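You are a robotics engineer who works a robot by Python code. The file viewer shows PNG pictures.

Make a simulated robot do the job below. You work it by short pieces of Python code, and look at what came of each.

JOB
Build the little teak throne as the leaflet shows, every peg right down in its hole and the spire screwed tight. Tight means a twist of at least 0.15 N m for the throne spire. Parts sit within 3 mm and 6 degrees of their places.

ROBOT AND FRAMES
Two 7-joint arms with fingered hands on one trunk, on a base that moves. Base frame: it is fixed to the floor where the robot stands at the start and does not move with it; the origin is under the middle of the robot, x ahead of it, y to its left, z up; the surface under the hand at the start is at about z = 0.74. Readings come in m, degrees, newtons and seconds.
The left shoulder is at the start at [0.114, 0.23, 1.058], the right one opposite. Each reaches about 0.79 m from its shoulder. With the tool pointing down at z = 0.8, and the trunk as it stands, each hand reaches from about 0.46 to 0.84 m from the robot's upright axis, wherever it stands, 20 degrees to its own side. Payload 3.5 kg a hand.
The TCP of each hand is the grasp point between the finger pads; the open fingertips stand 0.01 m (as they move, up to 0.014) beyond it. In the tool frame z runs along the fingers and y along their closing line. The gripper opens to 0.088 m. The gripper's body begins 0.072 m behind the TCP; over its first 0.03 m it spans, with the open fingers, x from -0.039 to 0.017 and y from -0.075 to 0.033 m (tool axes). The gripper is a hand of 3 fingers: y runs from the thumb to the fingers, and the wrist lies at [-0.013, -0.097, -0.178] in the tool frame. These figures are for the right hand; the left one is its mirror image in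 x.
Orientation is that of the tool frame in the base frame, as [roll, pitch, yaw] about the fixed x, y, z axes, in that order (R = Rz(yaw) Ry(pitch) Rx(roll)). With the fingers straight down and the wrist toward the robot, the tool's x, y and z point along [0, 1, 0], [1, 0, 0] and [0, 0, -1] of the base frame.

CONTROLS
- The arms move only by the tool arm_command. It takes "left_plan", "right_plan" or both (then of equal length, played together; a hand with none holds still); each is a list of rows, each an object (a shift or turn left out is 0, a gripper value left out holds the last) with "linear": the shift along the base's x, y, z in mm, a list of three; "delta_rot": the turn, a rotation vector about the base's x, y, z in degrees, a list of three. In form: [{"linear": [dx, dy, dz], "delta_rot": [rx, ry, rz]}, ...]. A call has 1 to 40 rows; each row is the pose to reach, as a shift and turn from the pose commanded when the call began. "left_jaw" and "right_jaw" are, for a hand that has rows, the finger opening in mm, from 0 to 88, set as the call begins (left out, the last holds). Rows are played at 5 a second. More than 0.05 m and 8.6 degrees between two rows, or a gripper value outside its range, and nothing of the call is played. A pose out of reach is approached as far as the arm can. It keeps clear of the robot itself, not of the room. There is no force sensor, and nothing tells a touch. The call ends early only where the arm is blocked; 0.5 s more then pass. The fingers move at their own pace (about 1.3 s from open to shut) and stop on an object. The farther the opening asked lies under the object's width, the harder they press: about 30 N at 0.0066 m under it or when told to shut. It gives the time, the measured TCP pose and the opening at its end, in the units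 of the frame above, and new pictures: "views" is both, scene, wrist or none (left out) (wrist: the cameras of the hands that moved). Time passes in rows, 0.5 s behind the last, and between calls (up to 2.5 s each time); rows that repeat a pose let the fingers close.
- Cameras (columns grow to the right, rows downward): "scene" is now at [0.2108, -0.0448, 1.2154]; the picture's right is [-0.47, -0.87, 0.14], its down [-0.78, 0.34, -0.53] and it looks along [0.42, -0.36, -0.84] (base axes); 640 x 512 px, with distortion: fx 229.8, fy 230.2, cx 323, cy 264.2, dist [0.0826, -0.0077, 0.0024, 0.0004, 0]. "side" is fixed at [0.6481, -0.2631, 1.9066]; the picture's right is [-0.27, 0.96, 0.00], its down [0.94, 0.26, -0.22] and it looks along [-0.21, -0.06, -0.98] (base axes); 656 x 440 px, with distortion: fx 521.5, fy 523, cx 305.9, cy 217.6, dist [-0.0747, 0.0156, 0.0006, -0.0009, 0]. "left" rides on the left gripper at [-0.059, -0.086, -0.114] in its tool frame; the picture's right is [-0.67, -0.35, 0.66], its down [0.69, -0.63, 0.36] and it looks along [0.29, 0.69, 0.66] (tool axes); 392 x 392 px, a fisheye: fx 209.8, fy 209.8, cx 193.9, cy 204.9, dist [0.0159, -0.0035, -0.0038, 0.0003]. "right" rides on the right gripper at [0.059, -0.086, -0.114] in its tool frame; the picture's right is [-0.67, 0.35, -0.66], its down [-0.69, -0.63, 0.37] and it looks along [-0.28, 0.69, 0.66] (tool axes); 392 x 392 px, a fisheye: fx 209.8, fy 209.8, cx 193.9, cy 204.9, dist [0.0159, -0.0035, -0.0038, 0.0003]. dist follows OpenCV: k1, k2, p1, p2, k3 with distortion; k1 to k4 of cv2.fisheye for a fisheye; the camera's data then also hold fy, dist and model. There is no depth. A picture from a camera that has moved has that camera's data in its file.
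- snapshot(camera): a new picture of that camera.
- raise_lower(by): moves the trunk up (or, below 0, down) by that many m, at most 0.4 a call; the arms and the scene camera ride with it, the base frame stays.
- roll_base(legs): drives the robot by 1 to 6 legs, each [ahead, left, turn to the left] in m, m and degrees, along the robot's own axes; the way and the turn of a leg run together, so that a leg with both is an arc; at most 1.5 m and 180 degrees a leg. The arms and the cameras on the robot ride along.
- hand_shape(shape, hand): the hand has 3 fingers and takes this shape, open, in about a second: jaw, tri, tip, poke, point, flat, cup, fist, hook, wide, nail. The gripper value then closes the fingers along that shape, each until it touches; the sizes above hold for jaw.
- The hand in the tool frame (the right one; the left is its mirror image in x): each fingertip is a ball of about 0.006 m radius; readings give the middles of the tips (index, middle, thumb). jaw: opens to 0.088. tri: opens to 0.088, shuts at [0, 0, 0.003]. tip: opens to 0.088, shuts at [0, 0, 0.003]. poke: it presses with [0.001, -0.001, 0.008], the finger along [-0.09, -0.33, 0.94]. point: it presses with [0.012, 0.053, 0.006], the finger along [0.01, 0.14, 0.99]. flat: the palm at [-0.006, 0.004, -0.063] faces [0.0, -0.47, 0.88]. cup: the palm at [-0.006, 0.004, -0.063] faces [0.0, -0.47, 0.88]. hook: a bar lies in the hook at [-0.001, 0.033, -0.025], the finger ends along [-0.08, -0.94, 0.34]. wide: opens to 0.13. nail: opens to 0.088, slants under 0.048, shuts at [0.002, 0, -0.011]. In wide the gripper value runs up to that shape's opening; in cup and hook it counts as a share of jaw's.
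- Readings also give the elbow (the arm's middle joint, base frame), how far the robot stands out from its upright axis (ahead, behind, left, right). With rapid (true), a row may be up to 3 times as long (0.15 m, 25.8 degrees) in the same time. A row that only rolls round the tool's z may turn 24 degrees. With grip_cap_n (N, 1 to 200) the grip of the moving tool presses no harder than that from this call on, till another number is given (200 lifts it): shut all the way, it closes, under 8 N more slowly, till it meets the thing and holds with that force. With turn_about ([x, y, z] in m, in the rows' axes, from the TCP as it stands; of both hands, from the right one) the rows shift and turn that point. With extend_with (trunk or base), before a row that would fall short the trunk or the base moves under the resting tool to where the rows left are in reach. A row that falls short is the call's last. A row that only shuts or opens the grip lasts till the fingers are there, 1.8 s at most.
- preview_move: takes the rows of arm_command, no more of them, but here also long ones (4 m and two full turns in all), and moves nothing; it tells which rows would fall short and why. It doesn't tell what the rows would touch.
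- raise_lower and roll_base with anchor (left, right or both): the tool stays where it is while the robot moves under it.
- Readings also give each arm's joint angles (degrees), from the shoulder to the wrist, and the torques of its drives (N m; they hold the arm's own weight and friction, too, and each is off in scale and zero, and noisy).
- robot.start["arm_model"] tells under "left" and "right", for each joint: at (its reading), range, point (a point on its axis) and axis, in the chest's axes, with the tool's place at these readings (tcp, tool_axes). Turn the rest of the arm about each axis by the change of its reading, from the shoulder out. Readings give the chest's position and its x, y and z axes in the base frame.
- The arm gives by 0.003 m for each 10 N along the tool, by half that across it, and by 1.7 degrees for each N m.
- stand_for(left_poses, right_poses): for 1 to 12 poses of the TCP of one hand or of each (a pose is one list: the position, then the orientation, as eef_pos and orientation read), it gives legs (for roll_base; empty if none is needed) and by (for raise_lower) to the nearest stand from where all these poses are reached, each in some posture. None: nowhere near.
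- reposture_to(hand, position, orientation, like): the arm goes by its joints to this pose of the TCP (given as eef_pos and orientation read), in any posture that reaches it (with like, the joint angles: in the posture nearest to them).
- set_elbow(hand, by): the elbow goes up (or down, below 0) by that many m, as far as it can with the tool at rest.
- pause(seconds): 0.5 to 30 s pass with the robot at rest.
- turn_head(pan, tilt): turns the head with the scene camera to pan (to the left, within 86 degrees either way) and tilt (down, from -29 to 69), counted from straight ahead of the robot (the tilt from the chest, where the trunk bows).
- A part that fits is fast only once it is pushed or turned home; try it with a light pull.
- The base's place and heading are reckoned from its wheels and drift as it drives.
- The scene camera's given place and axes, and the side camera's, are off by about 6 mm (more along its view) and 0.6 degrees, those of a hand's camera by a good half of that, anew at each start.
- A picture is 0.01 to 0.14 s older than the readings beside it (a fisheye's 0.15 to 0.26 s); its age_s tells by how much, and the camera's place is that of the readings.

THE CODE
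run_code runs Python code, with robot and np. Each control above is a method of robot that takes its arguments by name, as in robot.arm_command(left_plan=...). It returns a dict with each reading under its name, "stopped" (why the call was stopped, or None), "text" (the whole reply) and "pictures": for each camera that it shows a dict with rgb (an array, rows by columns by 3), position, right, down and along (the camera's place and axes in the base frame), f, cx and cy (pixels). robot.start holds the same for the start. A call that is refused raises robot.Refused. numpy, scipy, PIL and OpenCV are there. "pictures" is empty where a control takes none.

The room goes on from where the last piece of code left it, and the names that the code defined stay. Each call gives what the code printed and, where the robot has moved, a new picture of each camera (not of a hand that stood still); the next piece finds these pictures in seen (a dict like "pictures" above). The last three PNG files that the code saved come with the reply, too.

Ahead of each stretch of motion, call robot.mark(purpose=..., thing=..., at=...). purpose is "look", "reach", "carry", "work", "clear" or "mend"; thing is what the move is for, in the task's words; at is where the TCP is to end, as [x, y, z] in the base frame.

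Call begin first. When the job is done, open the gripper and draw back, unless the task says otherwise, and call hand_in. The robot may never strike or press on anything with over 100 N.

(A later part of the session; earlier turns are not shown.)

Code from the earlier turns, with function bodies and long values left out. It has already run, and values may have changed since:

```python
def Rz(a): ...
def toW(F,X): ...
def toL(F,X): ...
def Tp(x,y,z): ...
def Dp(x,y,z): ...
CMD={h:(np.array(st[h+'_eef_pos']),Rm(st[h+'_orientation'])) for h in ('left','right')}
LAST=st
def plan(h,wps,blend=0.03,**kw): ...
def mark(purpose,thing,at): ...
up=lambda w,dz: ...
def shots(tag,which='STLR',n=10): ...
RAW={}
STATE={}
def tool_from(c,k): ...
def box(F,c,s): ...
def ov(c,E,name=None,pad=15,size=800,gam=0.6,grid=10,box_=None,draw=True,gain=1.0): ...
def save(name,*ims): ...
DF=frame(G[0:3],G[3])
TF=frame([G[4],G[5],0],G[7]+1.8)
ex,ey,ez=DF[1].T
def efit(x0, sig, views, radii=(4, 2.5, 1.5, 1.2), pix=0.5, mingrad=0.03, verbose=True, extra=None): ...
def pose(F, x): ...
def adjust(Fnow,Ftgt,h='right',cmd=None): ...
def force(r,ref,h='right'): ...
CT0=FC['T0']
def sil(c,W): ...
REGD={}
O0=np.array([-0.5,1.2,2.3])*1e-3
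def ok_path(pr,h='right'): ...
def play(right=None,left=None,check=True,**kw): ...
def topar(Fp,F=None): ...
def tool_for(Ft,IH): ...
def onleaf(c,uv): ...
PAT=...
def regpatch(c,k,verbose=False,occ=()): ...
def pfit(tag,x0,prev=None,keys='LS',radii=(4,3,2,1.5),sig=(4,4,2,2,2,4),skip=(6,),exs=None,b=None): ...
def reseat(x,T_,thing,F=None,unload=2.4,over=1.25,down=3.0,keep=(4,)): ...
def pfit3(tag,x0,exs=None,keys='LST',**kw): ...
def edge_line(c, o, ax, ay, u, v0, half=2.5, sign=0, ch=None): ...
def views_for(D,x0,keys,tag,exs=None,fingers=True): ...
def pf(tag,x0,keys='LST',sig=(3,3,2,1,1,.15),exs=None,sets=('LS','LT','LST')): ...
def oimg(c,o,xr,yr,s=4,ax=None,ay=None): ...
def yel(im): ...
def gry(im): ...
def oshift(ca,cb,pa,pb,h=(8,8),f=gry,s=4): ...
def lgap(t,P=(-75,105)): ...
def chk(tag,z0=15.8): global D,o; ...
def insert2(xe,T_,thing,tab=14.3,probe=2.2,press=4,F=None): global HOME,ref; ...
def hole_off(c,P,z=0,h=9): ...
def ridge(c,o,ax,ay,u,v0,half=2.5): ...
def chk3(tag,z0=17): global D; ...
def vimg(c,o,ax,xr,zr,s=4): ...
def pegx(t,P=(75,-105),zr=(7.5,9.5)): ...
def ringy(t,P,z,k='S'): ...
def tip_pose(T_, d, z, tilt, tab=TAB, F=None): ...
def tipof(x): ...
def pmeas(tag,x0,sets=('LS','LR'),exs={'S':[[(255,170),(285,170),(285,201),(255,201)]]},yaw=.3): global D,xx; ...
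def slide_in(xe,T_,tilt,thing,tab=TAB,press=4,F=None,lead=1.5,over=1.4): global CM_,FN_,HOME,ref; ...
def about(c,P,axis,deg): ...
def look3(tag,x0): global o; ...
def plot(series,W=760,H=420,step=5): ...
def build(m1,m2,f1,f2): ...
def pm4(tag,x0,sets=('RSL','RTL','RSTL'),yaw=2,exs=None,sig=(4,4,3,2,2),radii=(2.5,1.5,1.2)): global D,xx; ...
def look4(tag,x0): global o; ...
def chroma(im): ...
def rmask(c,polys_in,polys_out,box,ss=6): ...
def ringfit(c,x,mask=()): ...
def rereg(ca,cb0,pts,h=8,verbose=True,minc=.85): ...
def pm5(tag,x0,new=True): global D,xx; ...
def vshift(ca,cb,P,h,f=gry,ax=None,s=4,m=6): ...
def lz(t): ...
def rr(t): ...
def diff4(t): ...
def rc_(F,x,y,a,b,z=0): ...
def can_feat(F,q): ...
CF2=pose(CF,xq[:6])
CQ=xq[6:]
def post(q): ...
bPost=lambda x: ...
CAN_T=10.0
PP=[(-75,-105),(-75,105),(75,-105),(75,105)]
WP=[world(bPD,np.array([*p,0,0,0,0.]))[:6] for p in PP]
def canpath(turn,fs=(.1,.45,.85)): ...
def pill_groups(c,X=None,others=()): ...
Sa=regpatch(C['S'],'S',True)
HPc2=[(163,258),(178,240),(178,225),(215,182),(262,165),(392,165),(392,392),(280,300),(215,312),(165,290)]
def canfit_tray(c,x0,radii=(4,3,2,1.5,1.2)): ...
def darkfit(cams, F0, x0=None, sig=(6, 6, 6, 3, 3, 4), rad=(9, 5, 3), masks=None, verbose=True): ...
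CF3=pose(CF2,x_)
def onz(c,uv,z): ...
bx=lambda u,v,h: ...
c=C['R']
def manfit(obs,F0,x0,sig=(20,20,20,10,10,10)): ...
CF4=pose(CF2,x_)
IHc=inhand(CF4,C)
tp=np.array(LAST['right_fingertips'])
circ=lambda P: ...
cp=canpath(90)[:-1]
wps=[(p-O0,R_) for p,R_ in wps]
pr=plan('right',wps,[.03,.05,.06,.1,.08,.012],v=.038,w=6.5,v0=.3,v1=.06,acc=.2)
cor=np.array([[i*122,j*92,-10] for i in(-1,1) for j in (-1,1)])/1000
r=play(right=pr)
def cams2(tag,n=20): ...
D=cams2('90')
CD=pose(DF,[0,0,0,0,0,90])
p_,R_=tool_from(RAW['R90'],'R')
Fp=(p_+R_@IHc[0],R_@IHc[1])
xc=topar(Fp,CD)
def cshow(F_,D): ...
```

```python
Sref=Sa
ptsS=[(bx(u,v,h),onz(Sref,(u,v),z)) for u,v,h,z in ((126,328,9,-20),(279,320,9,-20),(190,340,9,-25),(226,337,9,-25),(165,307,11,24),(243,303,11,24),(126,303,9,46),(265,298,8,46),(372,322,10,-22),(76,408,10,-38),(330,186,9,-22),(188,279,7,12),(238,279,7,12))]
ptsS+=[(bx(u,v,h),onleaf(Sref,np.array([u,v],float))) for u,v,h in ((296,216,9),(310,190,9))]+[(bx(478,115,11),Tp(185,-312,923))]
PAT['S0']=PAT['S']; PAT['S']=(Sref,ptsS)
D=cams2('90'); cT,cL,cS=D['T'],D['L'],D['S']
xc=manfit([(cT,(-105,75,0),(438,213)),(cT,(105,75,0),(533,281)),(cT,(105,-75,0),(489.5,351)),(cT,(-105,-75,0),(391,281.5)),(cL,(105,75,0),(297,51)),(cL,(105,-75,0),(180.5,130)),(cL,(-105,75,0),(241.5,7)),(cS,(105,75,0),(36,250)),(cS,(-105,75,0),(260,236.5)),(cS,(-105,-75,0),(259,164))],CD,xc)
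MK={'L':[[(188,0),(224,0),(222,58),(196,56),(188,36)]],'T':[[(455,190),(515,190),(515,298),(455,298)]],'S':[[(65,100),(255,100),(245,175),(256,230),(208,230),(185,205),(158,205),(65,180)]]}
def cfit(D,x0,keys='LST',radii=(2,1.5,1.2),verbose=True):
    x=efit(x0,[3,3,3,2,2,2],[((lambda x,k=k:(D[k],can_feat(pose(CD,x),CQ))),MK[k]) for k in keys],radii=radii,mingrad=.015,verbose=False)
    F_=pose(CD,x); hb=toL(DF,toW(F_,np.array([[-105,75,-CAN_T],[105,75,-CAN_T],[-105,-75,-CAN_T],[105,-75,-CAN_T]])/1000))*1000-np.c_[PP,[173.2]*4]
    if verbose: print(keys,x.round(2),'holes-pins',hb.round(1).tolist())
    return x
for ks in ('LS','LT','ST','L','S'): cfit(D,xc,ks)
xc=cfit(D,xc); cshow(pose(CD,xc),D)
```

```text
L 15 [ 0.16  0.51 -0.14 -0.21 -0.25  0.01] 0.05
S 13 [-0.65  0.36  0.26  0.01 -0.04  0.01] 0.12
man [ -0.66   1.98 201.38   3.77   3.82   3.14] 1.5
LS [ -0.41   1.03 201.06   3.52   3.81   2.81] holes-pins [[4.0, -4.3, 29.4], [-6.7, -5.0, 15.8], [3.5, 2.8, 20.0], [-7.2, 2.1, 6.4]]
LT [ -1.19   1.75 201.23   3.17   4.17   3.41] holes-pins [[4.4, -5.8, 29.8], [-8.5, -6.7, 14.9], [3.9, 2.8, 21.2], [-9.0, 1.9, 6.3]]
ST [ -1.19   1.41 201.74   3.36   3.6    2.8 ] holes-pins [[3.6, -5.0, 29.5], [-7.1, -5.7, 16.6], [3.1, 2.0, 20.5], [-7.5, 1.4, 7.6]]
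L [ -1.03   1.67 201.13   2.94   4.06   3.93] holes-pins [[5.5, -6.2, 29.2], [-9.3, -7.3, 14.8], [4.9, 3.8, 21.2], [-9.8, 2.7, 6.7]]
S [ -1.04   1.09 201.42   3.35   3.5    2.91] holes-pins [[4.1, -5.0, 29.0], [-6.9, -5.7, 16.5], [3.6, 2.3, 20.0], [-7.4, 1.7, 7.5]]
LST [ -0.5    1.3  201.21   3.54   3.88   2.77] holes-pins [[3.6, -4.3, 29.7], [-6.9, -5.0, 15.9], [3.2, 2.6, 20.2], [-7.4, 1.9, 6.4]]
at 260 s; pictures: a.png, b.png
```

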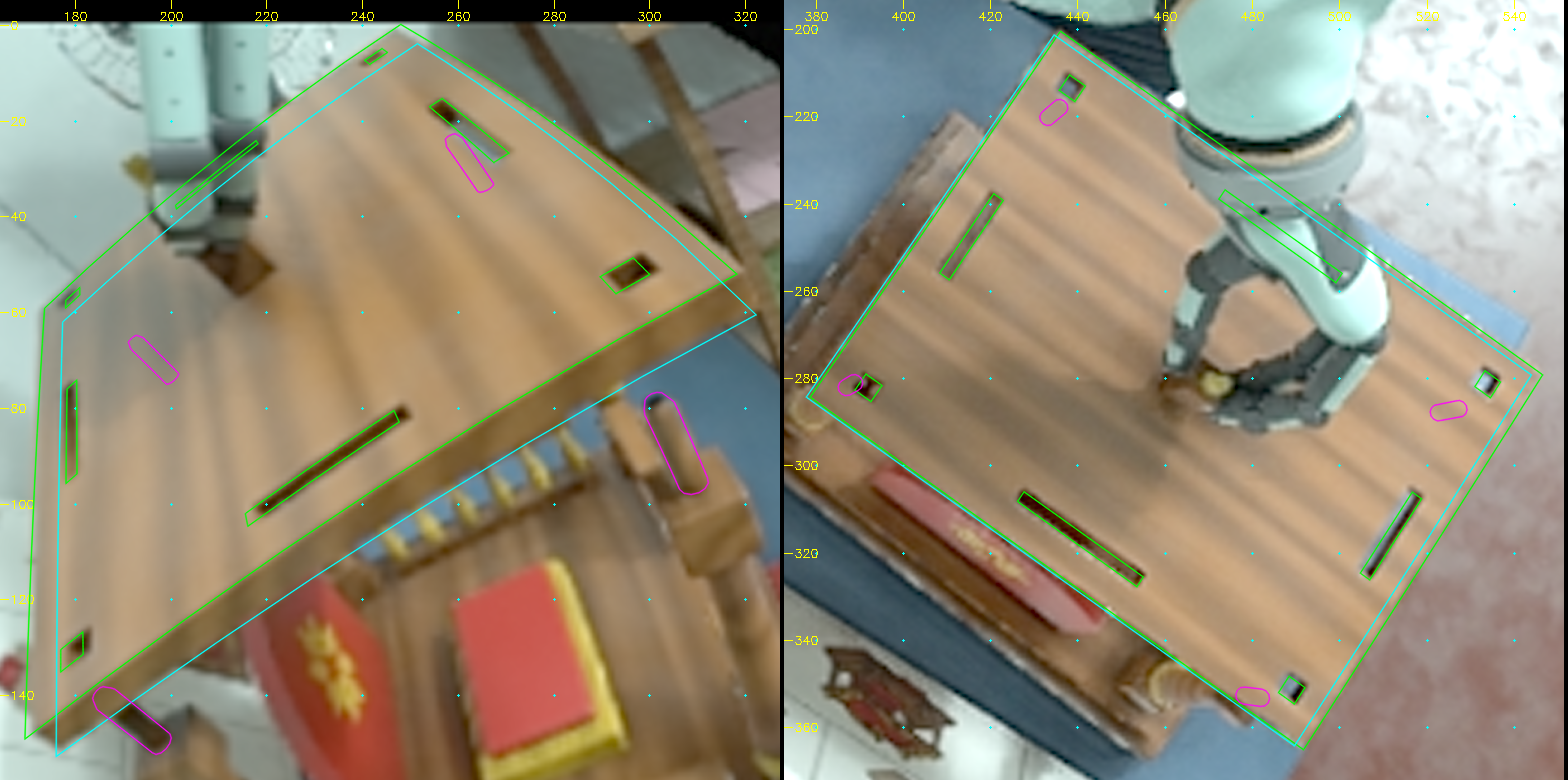

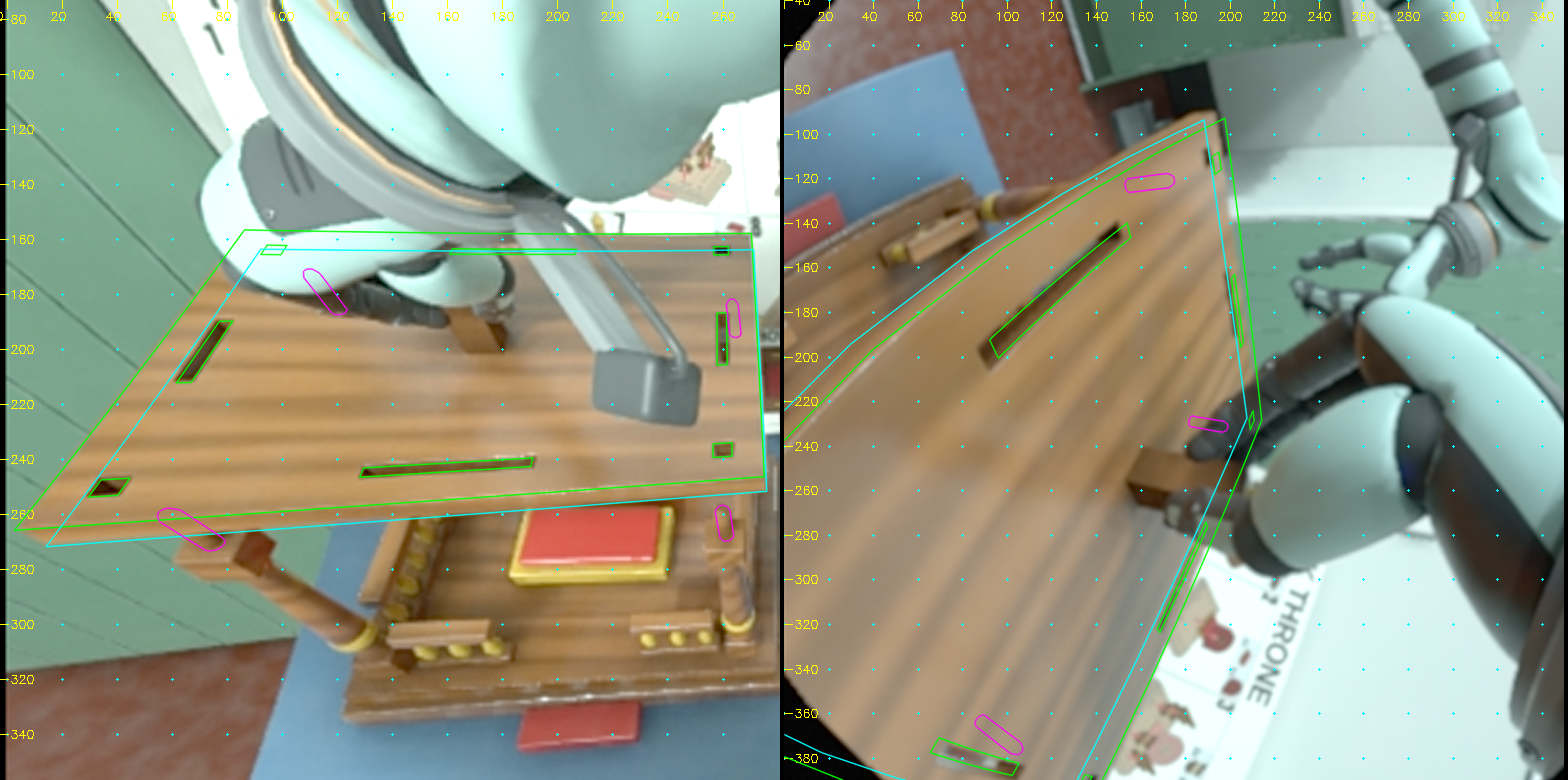

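```python
MK['R']=[HPc2]
D=cams2('91')
for ks in ('L','S','T','R'): cfit(D,[-1,1.5,201.2,3.2,3.8,3.9 if ks in 'LR' else 2.9],ks,radii=(3,2,1.5,1.2))
for k in 'LSRT': print(k,RAW[k+'91'].r['pictures'][{'L':'left','R':'right','S':'scene','T':'side'}[k]].get('age_s'),RAW[k+'91'].r.get('time'),np.abs(RAW[k+'91'].img-RAW[k+'90'].img).mean().round(2))
```

```text
L 15 [ 0.16  0.52 -0.14 -0.21 -0.24  0.02] 0.06
S 13 [-0.69  0.4   0.21  0.01 -0.04  0.01] 0.12
L [ -1.05   1.68 201.15   2.93   4.06   3.94] holes-pins [[5.5, -6.3, 29.2], [-9.3, -7.3, 14.8], [5.0, 3.8, 21.2], [-9.8, 2.7, 6.7]]
S [ -1.02   1.08 201.37   3.35   3.49   2.91] holes-pins [[4.1, -5.0, 28.9], [-6.9, -5.6, 16.5], [3.6, 2.4, 19.9], [-7.4, 1.7, 7.5]]
T [ -1.4    1.3  202.44   2.53   3.21   2.61] holes-pins [[3.3, -5.0, 28.4], [-6.5, -5.6, 16.9], [3.0, 1.6, 21.6], [-6.8, 1.1, 10.1]]
R [ -1.48   1.17 200.4    3.53   4.6    4.64] holes-pins [[7.4, -7.5, 30.3], [-10.1, -8.9, 14.0], [6.6, 4.2, 20.5], [-10.9, 2.9, 4.2]]
L 0.211 None 1.31
S 0.043 None 0.5
R 0.243 None 0.2
T 0.022 None 0.49
at 260 s; pictures: none, as the robot has not moved
```

```python
Fn=pose(CD,[-1.1,1.2,201.3,3.2,3.7,3.0]); w=adjust(Fn,pose(CD,[0,0,193,0,0,0])); mark('carry','canopy',w[0]+O0)
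pr=plan('right',[w],v=.003,w=1.3,v0=.15,v1=.1); r=play(right=pr+[pr[-1]]*4); print(len(pr),(np.array(r['right_fingertips'])*1000).round(1).tolist())
D=cams2('92')
def cest(D,x0):
    x=darkfit([D[k] for k in 'LST'],CD,x0=x0,masks=[MK[k] for k in 'LST'])
    for ks in ('L','S','T'): cfit(D,x,ks)
    return cfit(D,x)
xc=cest(D,[0,0,193,0,0,0]); cshow(pose(CD,xc),D)
```

```text
t=262.7 right pos [ 0.4939 -0.0062  0.9966] err [-0.5  2.1  1.9] rot [ 0.07  0.17 -0.16] w 9.1 tq [12.02, 3.61, 6.25, -2.97, -0.84, -0.13, -0.05] stop None
9 [[2.3, 8.1, 3.2], [-10.1, 8.1, 2.9], [-1.0, -13.4, 2.9]]
L 16 [ 0.24  0.59 -0.   -0.21 -0.22 -0.  ] 0.07
S 13 [-0.55  0.38  0.1   0.   -0.04  0.03] 0.12
dark 19 [  0.57   1.71 192.46   0.93  -0.12  -0.3 ] 0.25
L [ -0.29   1.09 191.57   0.54  -0.35  -0.24] holes-pins [[-1.6, 0.1, 8.4], [-0.7, 0.1, 9.7], [-1.6, -0.5, 7.0], [-0.7, -0.5, 8.3]]
S [ -0.05   0.65 192.23   0.99  -0.19  -0.38] holes-pins [[-1.5, 0.5, 10.0], [-0.1, 0.5, 10.7], [-1.5, -0.5, 7.4], [-0.1, -0.5, 8.1]]
T [ -0.29   1.14 192.19   1.09   0.17  -0.37] holes-pins [[-2.0, 0.2, 10.7], [-0.6, 0.2, 10.1], [-2.0, -0.8, 7.9], [-0.7, -0.8, 7.3]]
LST [  0.03   0.79 191.93   0.82  -0.27  -0.45] holes-pins [[-1.8, 0.7, 9.3], [-0.1, 0.7, 10.3], [-1.8, -0.5, 7.2], [-0.1, -0.5, 8.1]]
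at 263 s; pictures: scene, right, side, a.png, b.png
```

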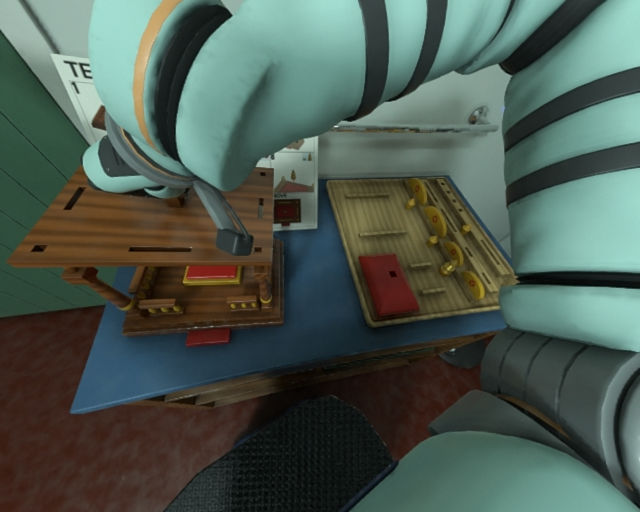

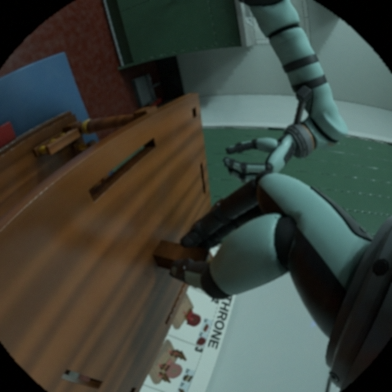

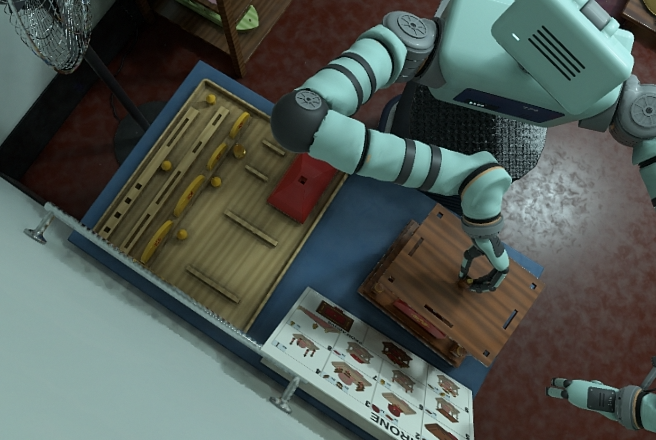

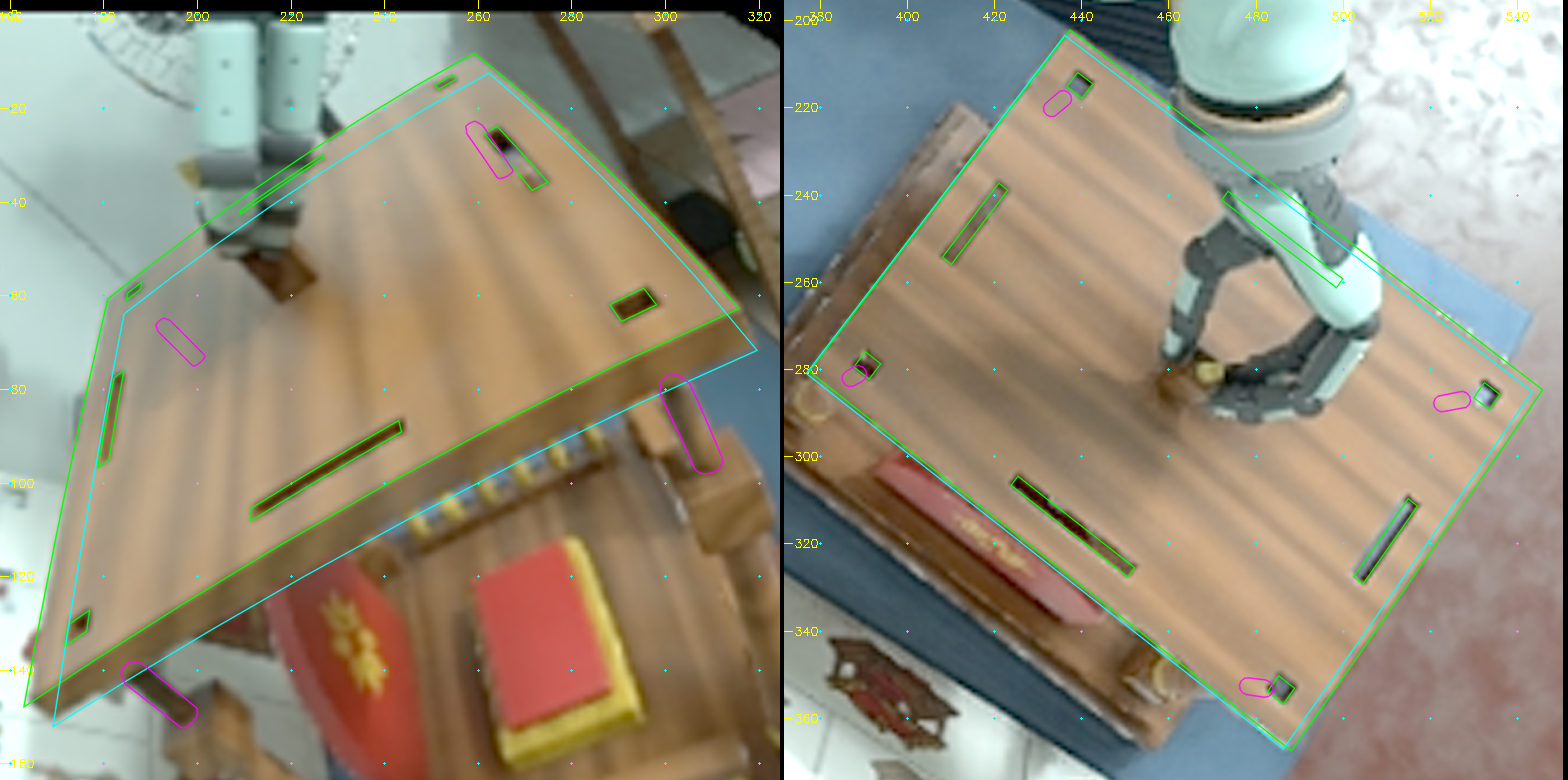

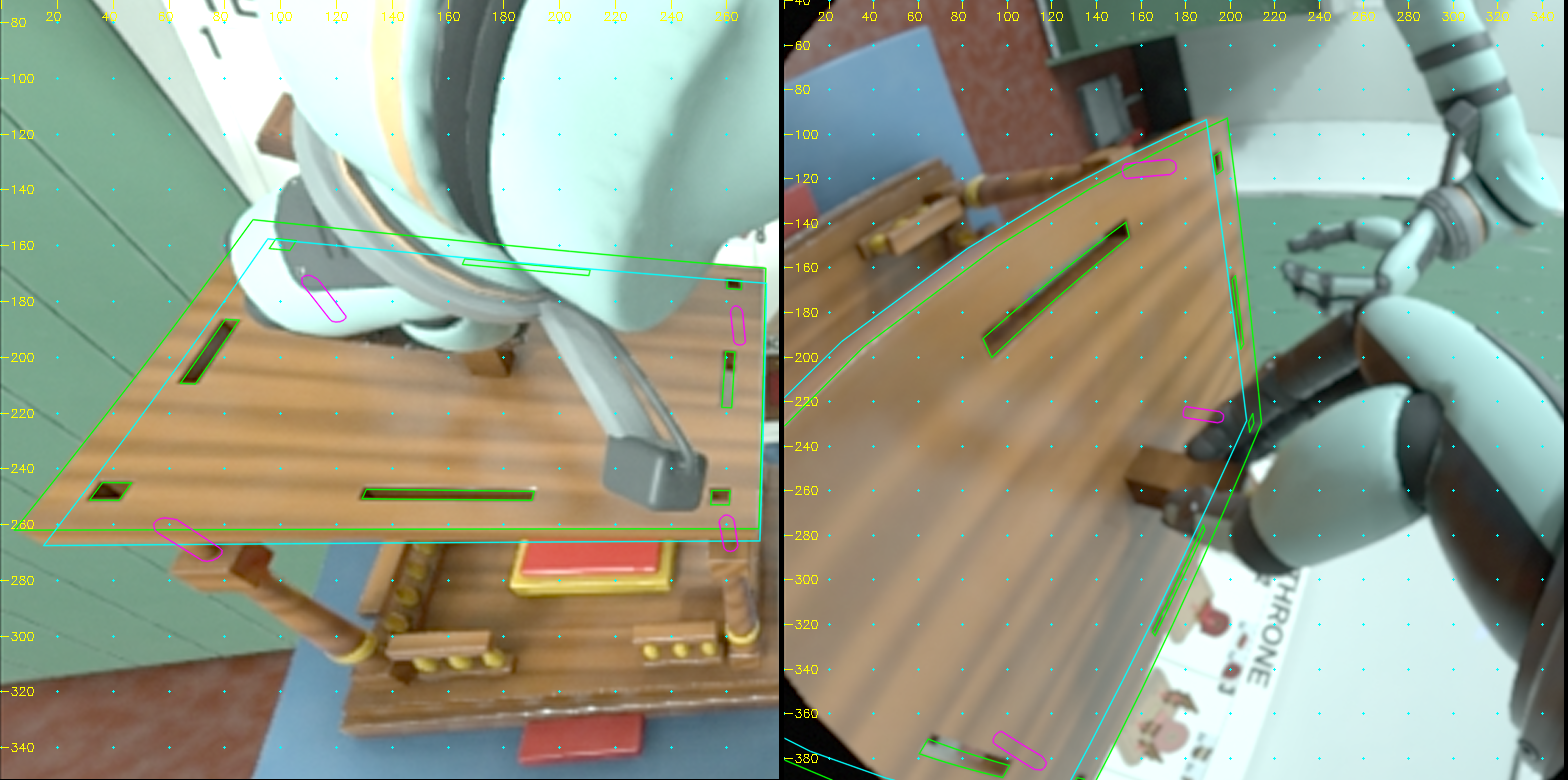

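```python
CAN_T=9.0; TC=np.array([0.25,-0.2,0,0,0,0.])
Fn=pose(CD,[-.1,.85,192,.85,-.22,-.37]); w=adjust(Fn,pose(CD,TC+[0,0,184.2,0,0,0])); mark('carry','canopy',w[0]+O0); r0=LAST
pr=plan('right',[w],v=.0025,w=.5,v0=.2,v1=.1); r=play(right=pr+[pr[-1]]); print(len(pr),force(r,r0))
D=cams2('93'); xc=cest(D,[0,0,184.5,0,0,0])
```

```text
t=264.5 right pos [ 0.4935 -0.0047  0.9887] err [-1.7  3.5  1.8] rot [ 0.16 -0.03 -0.09] w 9.2 tq [11.76, 3.0, 6.28, -2.83, -0.84, -0.12, -0.07] stop None
7 [-0.15  1.26 -0.68 -0.13 -0.1  -0.11]
L 15 [ 0.5   0.71  0.09 -0.2  -0.19 -0.03] 0.04
S 13 [-0.53  0.47  0.22 -0.01 -0.03  0.01] 0.11
dark 19 [  1.17   1.9  184.46  -0.27   0.48   1.02] 0.32
L [  0.42   1.35 183.66  -0.65   0.4    0.82] holes-pins [[0.3, -0.7, 1.4], [-2.7, -0.7, -0.1], [0.2, 1.5, 3.1], [-2.8, 1.4, 1.6]]
S [  1.02   0.83 183.66   0.03   0.55   0.92] holes-pins [[0.9, -0.3, 2.5], [-2.5, -0.3, 0.5], [0.8, 2.2, 2.4], [-2.5, 2.1, 0.4]]
T [  0.72   1.48 184.55   0.01   0.16   0.99] holes-pins [[0.3, -0.6, 2.7], [-3.3, -0.6, 2.1], [0.3, 2.0, 2.6], [-3.3, 2.0, 2.0]]
LST [  0.76   1.06 183.95  -0.37   0.47   0.75] holes-pins [[0.4, -0.3, 2.1], [-2.4, -0.3, 0.4], [0.4, 1.7, 3.1], [-2.4, 1.7, 1.4]]
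at 265 s; pictures: scene, right, side
```

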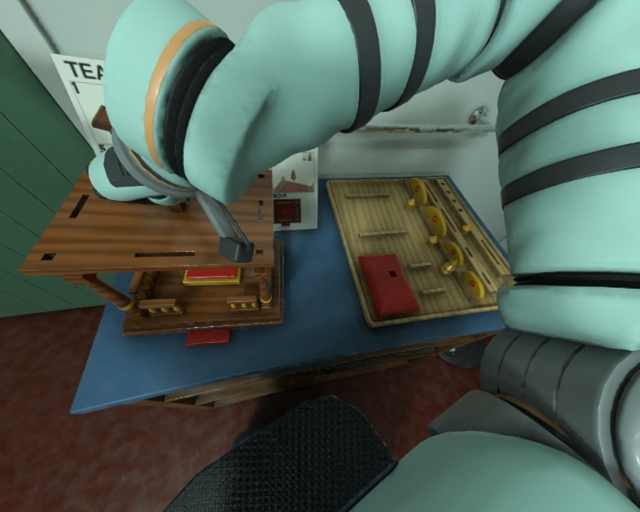

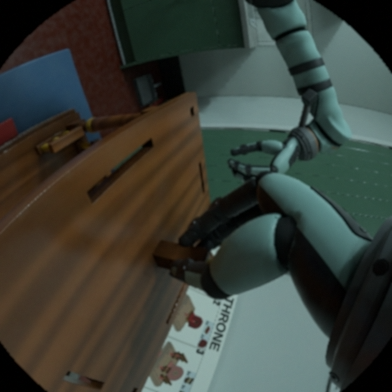

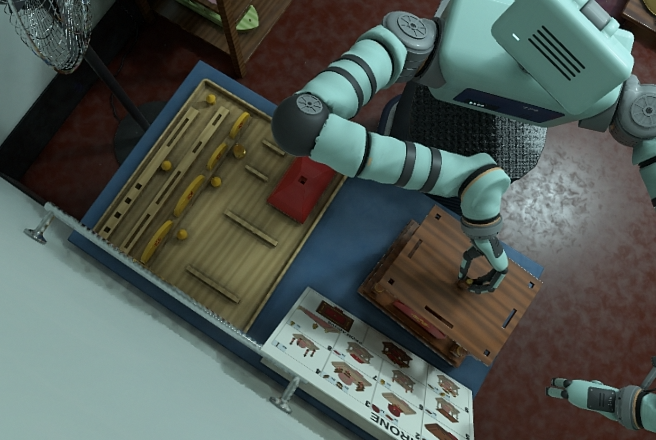

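```python
Fn=pose(CD,[.7,.9,183.9,-.2,.35,.65]); w=adjust(Fn,pose(CD,TC+[0,0,184.1,0,0,0])); mark('carry','canopy',w[0]+O0); r0=LAST
pr=plan('right',[w],v=.001,w=.35,v0=.3,v1=.2); r=play(right=pr+[pr[-1]]); print(len(pr),force(r,r0))
D=cams2('94'); xc=cest(D,[0,0,184.2,0,0,0])
```

```text
t=266.0 right pos [ 0.495  -0.0075  0.9904] err [-1.1  1.6  3.3] rot [ 0.02 -0.08  0.14] w 9.3 tq [12.32, 3.49, 6.19, -2.86, -0.84, -0.15, -0.06] stop None
6 [-0.28 -1.12  0.69  0.08  0.04  0.05]
L 16 [ 0.51  0.64  0.1  -0.2  -0.2  -0.02] 0.04
S 13 [-0.49  0.52  0.21 -0.01 -0.03  0.01] 0.13
dark 19 [  0.63  -0.34 185.13   0.5   -0.79  -1.36] 0.26
L [ -0.06  -0.95 184.04   0.1   -1.1   -1.29] holes-pins [[-1.4, 1.9, -0.0], [3.3, 1.8, 4.0], [-1.5, -1.5, -0.3], [3.3, -1.6, 3.7]]
S [ -0.01  -1.28 185.1    0.62  -0.83  -1.42] holes-pins [[-1.4, 2.0, 2.2], [3.8, 1.9, 5.2], [-1.5, -1.7, 0.6], [3.8, -1.8, 3.6]]
T [  0.03  -0.67 184.16   0.47  -0.96  -1.41] holes-pins [[-2.0, 2.1, 0.8], [3.2, 2.0, 4.4], [-2.0, -1.6, -0.4], [3.2, -1.7, 3.1]]
LST [  0.26  -1.28 184.58   0.46  -0.94  -1.47] holes-pins [[-1.5, 2.4, 1.3], [3.9, 2.3, 4.7], [-1.5, -1.5, 0.1], [3.9, -1.6, 3.5]]
at 266 s; pictures: scene, side
```

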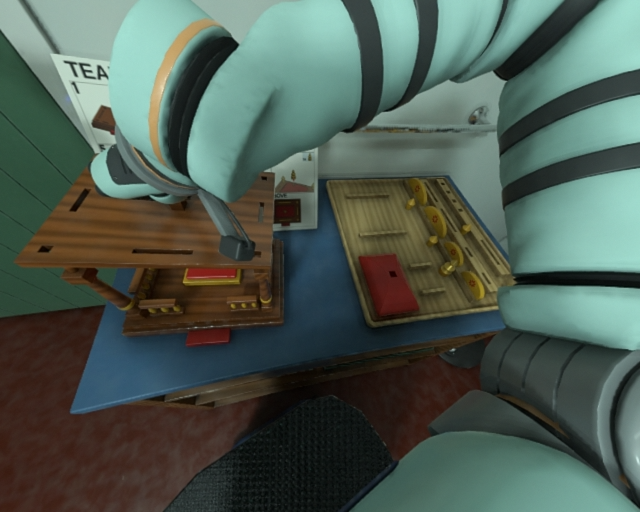

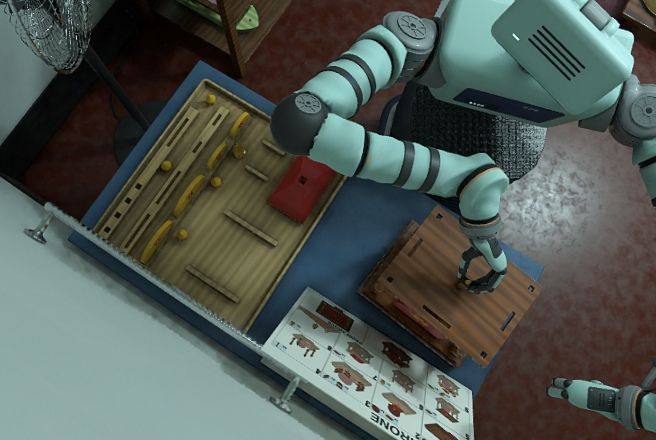

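```python
def quick(tag,x0,n=6):
    C=shots(tag,'SL',n); Dd={'L':regpatch(C['L'],'L'),'S':regpatch(C['S'],'S')}; out=[]
    for k in 'LS':
        x=darkfit([Dd[k]],CD,x0=x0,masks=[MK[k]],sig=(1.5,1.5,1,1,1,2),verbose=False); x=cfit(Dd,x,k,verbose=False); out.append(x); print('  ',k,x.round(2),end='')
    print(); return out[1]
x_=xc
for i in range(4):
    r=robot.pause(seconds=0.5); LAST=r; print(r['time'],np.round(r['right_eef_pos'],4),(np.array(r['right_fingertips'])*1000).round(1).tolist()); x_=quick('q%d'%i,x_)
```

```text
266.5 [ 0.495  -0.0075  0.9904] [[0.7, 7.7, 2.5], [-9.5, 9.5, 2.9], [-1.0, -13.4, 2.9]]
   L [ -0.24  -1.17 184.26   0.13  -1.03  -1.3 ]   S [ -0.17  -1.29 185.12   0.59  -0.86  -1.39]
267.0 [ 0.495  -0.0075  0.9904] [[0.7, 7.7, 2.5], [-9.5, 9.5, 2.9], [-1.0, -13.4, 2.9]]
   L [ -0.16  -1.06 184.23   0.12  -1.05  -1.29]   S [ -0.06  -1.32 184.99   0.61  -0.83  -1.43]
267.5 [ 0.495  -0.0075  0.9904] [[0.7, 7.7, 2.5], [-9.5, 9.5, 2.9], [-1.0, -13.4, 2.9]]
   L [ -0.14  -1.07 184.26   0.13  -1.04  -1.29]   S [ -0.01  -1.32 184.97   0.6   -0.81  -1.45]
268.1 [ 0.495  -0.0075  0.9904] [[0.7, 7.7, 2.5], [-9.5, 9.5, 2.9], [-1.0, -13.4, 2.9]]
   L [ -0.13  -1.1  184.21   0.11  -1.04  -1.31]   S [ -0.14  -1.28 185.1    0.59  -0.85  -1.43]
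at 268 s; pictures: scene, side
```

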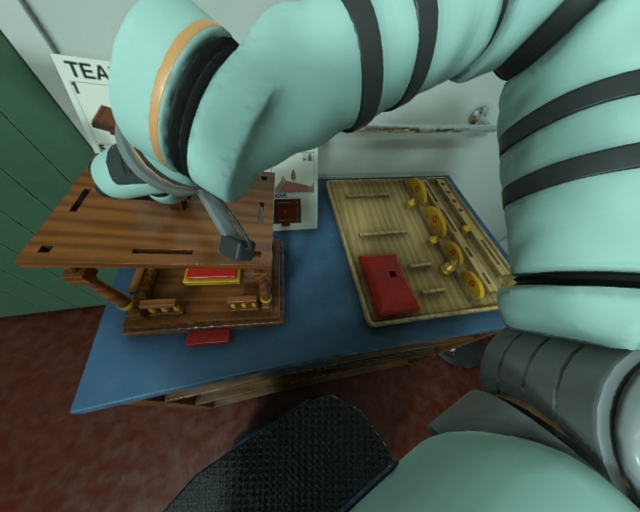

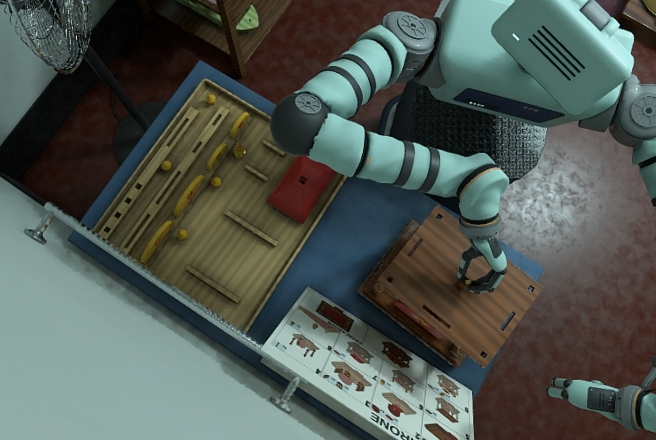

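```python
Fn=pose(CD,[.05,-1.15,184.6,.42,-.92,-1.36]); w=adjust(Fn,pose(CD,TC+[0,0,185.2,0,0,0])); mark('carry','canopy',w[0]+O0); r0=LAST
pr=plan('right',[w],v=.001,w=.5,v0=.3,v1=.2); r=play(right=pr); print(len(pr),force(r,r0),(np.array(r['right_fingertips'])*1000).round(1).tolist())
D=cams2('95'); xc=cest(D,[0,0,185,0,0,0])
```

```text
t=269.6 right pos [ 0.4932 -0.0063  0.99  ] err [-2.   2.   2.3] rot [-0.12  0.28 -0.13] w 8.8 tq [12.16, 2.83, 6.05, -3.01, -0.77, -0.15, -0.07] stop None
7 [ 0.88  1.3   0.09 -0.3   0.2  -0.15] [[0.7, 7.7, 2.5], [-9.5, 9.5, 2.9], [-2.0, -14.6, 2.1]]
L 15 [ 0.3   0.61 -0.05 -0.21 -0.21 -0.01] 0.05
S 13 [-0.63  0.28  0.08  0.   -0.06  0.01] 0.13
dark 19 [ -0.18   0.01 185.84   0.27   1.68   3.62] 0.24
L [ -0.98  -1.29 184.31  -0.3    1.08   3.98] holes-pins [[8.8, -6.1, 3.8], [-5.8, -6.6, -0.2], [8.4, 4.3, 4.5], [-6.1, 3.8, 0.5]]
S [ -0.48  -1.01 185.28   0.1    1.4    3.62] holes-pins [[7.8, -5.2, 5.8], [-5.5, -5.7, 0.7], [7.5, 4.3, 5.5], [-5.8, 3.8, 0.3]]
T [ -0.76  -0.23 186.2   -0.06   0.93   3.44] holes-pins [[6.7, -5.2, 5.7], [-5.9, -5.6, 2.3], [6.4, 3.8, 5.8], [-6.2, 3.4, 2.3]]
LST [ -0.52  -0.86 185.1    0.01   1.34   3.5 ] holes-pins [[7.4, -5.1, 5.4], [-5.4, -5.5, 0.5], [7.1, 4.1, 5.3], [-5.7, 3.6, 0.4]]
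at 270 s; pictures: scene, side
```

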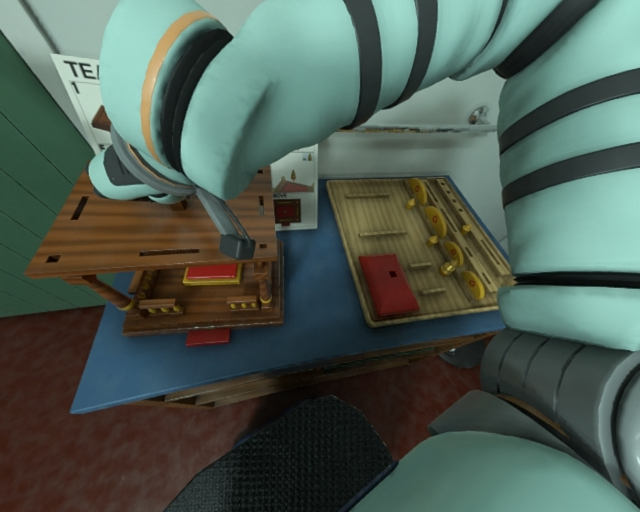

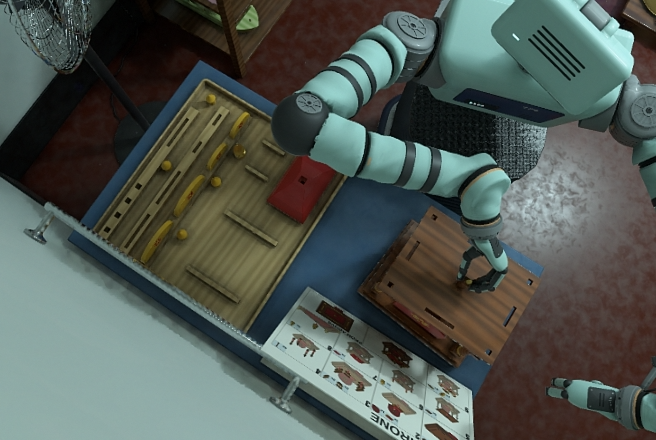

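```python
c0=CMD['right']; mark('mend','canopy',c0[0]+[0,0,.006]+O0); r=play(right=[up(c0,.003),up(c0,.006)])
x_=np.array([-.5,-.9,190,0,.7,2]); x_=quick('q0',x_)
for i in range(7):
    r=robot.pause(seconds=0.5); LAST=r; print(r['time'],end=''); x_=quick('q%d'%i,x_,n=4)
```

```text
t=270.4 right pos [ 0.4943 -0.0063  0.9972] err [-0.9  2.   3.5] rot [-0.12  0.28 -0.23] w 8.8 tq [12.18, 3.41, 6.15, -3.04, -0.84, -0.11, -0.07] stop None
   L [ -0.78  -0.27 190.21  -0.31   1.39   3.18]   S [ -0.24  -0.8  192.     0.31   1.55   2.96]
270.9   L [ -0.41  -0.41 191.29  -0.13   1.45   3.04]   S [ -0.16  -1.02 191.89   0.32   1.53   2.98]
271.4   L [ -0.32  -0.35 191.26  -0.11   1.45   3.02]   S [  0.13  -0.7  191.3    0.86   1.11   2.43]
271.9   L [ -0.32   0.1  190.9    0.49   0.96   2.13]   S [  0.24  -0.93 191.46   0.23   0.37   1.57]
272.4   L [ -0.22  -0.24 190.94  -0.12   0.37   1.65]   S [  0.31  -0.9  191.43   0.43   0.36   1.63]
273.0   L [ -0.09  -0.05 191.     0.04   0.75   1.41]   S [  0.05  -0.47 191.6    1.09   1.18   0.95]
273.5   L [ -0.17   0.2  191.09   0.38   1.3    0.84]   S [ -0.09  -0.26 191.78   1.     1.33   0.87]
274.0   L [ -0.23   0.2  191.09   0.4    1.31   0.83]   S [ -0.07  -0.32 191.77   0.97   1.33   0.86]
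at 274 s; pictures: scene, right, side
```

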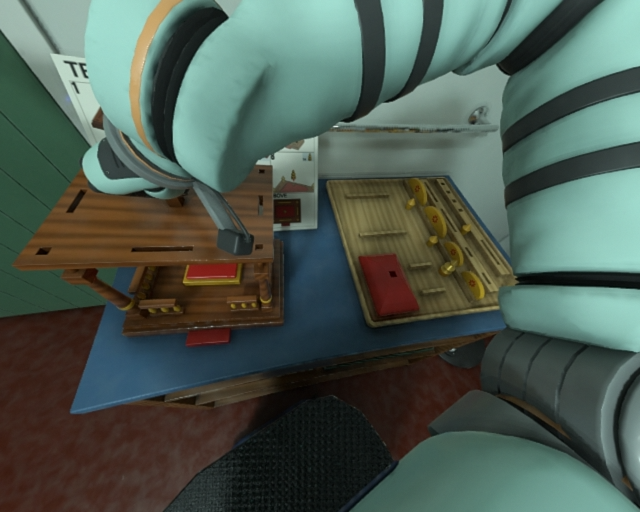

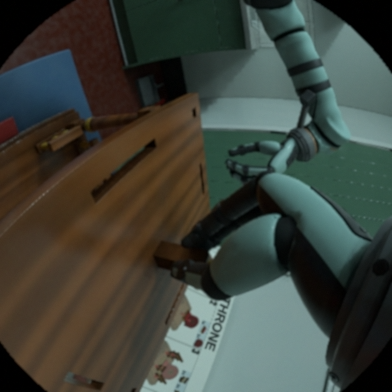

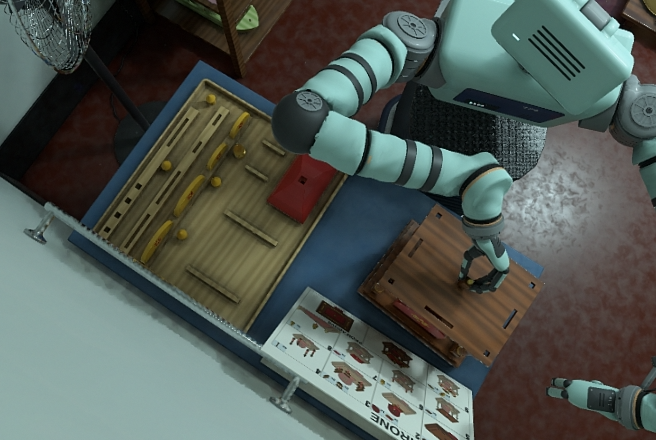

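```python
Fn=pose(CD,[-.12,-.1,191.5,.75,1.3,.85]); mark('carry','canopy',adjust(Fn,pose(CD,TC+[0,0,157,0,0,0]))[0]+O0); r0=LAST
r=play(right=[adjust(Fn,pose(CD,TC+[0,0,z,0,0,0]+f*np.array([0,0,0,.75,1.3,.85]))) for z,f in ((189.5,.4),(186.5,0),(184,0))]); print(force(r,r0))
D=cams2('96',12); xc=cest(D,[0,0,184.5,0,0,0])
```

```text
t=274.9 right pos [ 0.4946 -0.0058  0.9876] err [-0.4  2.5  1.5] rot [-0.2  0.1  0.2] w 9.5 tq [12.5, 2.86, 6.44, -2.88, -0.83, -0.23, -0.03] stop None
[-0.74  0.81  0.56 -0.21 -0.04 -0.23]
L 15 [ 0.52  0.84 -0.05 -0.21 -0.19 -0.03] 0.04
S 13 [-0.6   0.5   0.18 -0.01 -0.04  0.02] 0.12
dark 17 [  0.08   0.74 183.48  -0.08   0.36   0.04] 0.22
L [ -0.68   0.33 182.86  -0.41   0.28   0.07] holes-pins [[-0.1, -0.8, 0.6], [-0.4, -0.8, -0.4], [-0.1, -0.6, 1.7], [-0.4, -0.6, 0.7]]
S [ -0.57  -0.14 183.17   0.11   0.31  -0.  ] holes-pins [[0.1, -0.6, 1.7], [0.1, -0.6, 0.5], [0.1, -0.6, 1.4], [0.1, -0.6, 0.3]]
T [ -0.07   0.36 182.82   0.44  -0.36   0.06] holes-pins [[-0.3, -0.1, 0.5], [-0.5, -0.1, 1.9], [-0.3, 0.1, -0.6], [-0.5, 0.1, 0.7]]
LST [ -0.37  -0.04 183.13  -0.1    0.32  -0.03] holes-pins [[-0.0, -0.4, 1.4], [0.1, -0.4, 0.2], [-0.0, -0.5, 1.7], [0.1, -0.5, 0.5]]
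at 275 s; pictures: scene, right, side
```

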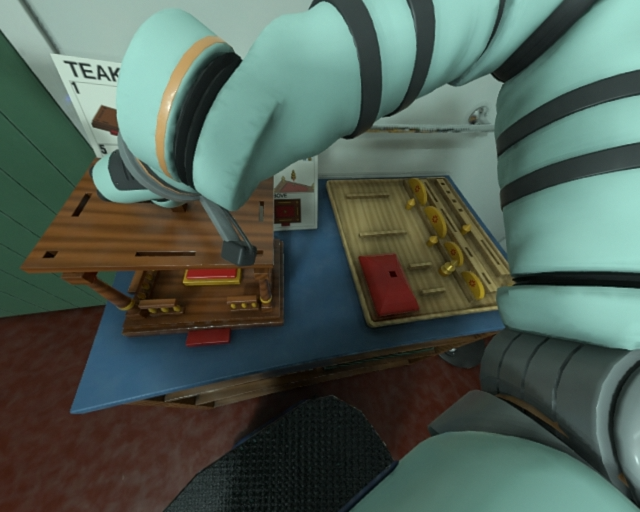

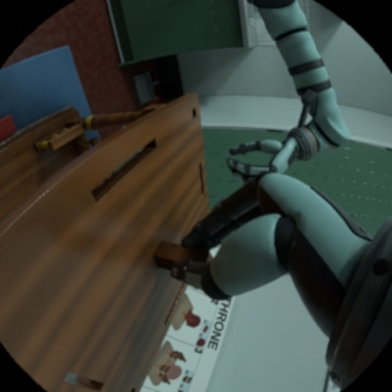

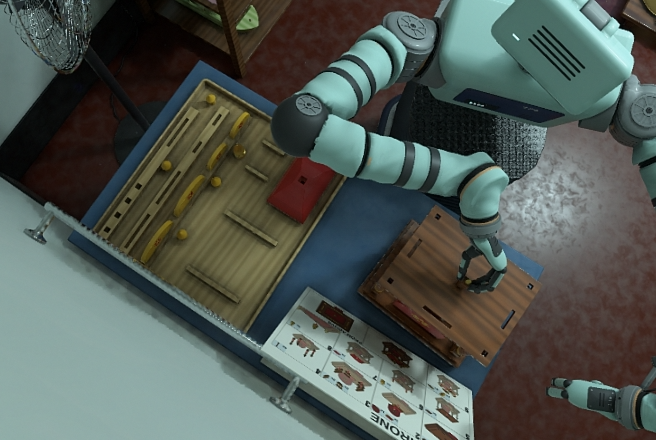

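```python
c0=CMD['right']; r0=LAST; sh=ey*.0004
r=play(right=[(c0[0]+sh+[0,0,-z],c0[1]) for z in (.002,.0045,.007)]); print(force(r,r0))
D=cams2('97',12); xc=cest(D,[0,0,176.5,0,0,0]); cshow(pose(CD,xc),D)
```

```text
t=275.8 right pos [ 0.4936 -0.0061  0.9805] err [-1.6  1.8  1.4] rot [-0.16  0.19  0.2 ] w 9.5 tq [11.84, 3.71, 6.24, -2.4, -0.88, -0.19, -0.05] stop None
[-0.63 -2.84 -0.85  0.46 -0.2   0.36]
L 15 [ 0.23  0.44 -0.04 -0.21 -0.24 -0.01] 0.05
S 14 [-0.46  0.3   0.32  0.   -0.02  0.02] 0.13
dark 18 [  0.41   0.16 178.79   0.01   0.4    0.  ] 0.19
L [ -0.23  -0.31 178.26  -0.3    0.18   0.09] holes-pins [[0.5, -0.4, -4.0], [0.2, -0.4, -4.7], [0.5, -0.1, -3.2], [0.2, -0.1, -3.9]]
S [ -0.38  -0.34 178.56   0.09   0.47  -0.15] holes-pins [[0.1, -0.3, -2.7], [0.6, -0.3, -4.4], [0.1, -0.7, -2.9], [0.6, -0.7, -4.6]]
T [  0.07  -0.4  178.93  -0.59   0.3    0.04] holes-pins [[0.6, -0.0, -3.5], [0.4, -0.0, -4.6], [0.6, 0.1, -1.9], [0.4, 0.1, -3.0]]
LST [ -0.28  -0.47 178.38  -0.12   0.28  -0.02] holes-pins [[0.4, -0.3, -3.5], [0.5, -0.3, -4.5], [0.4, -0.4, -3.1], [0.5, -0.4, -4.2]]
at 276 s; pictures: scene, right, side, a.png, b.png
```

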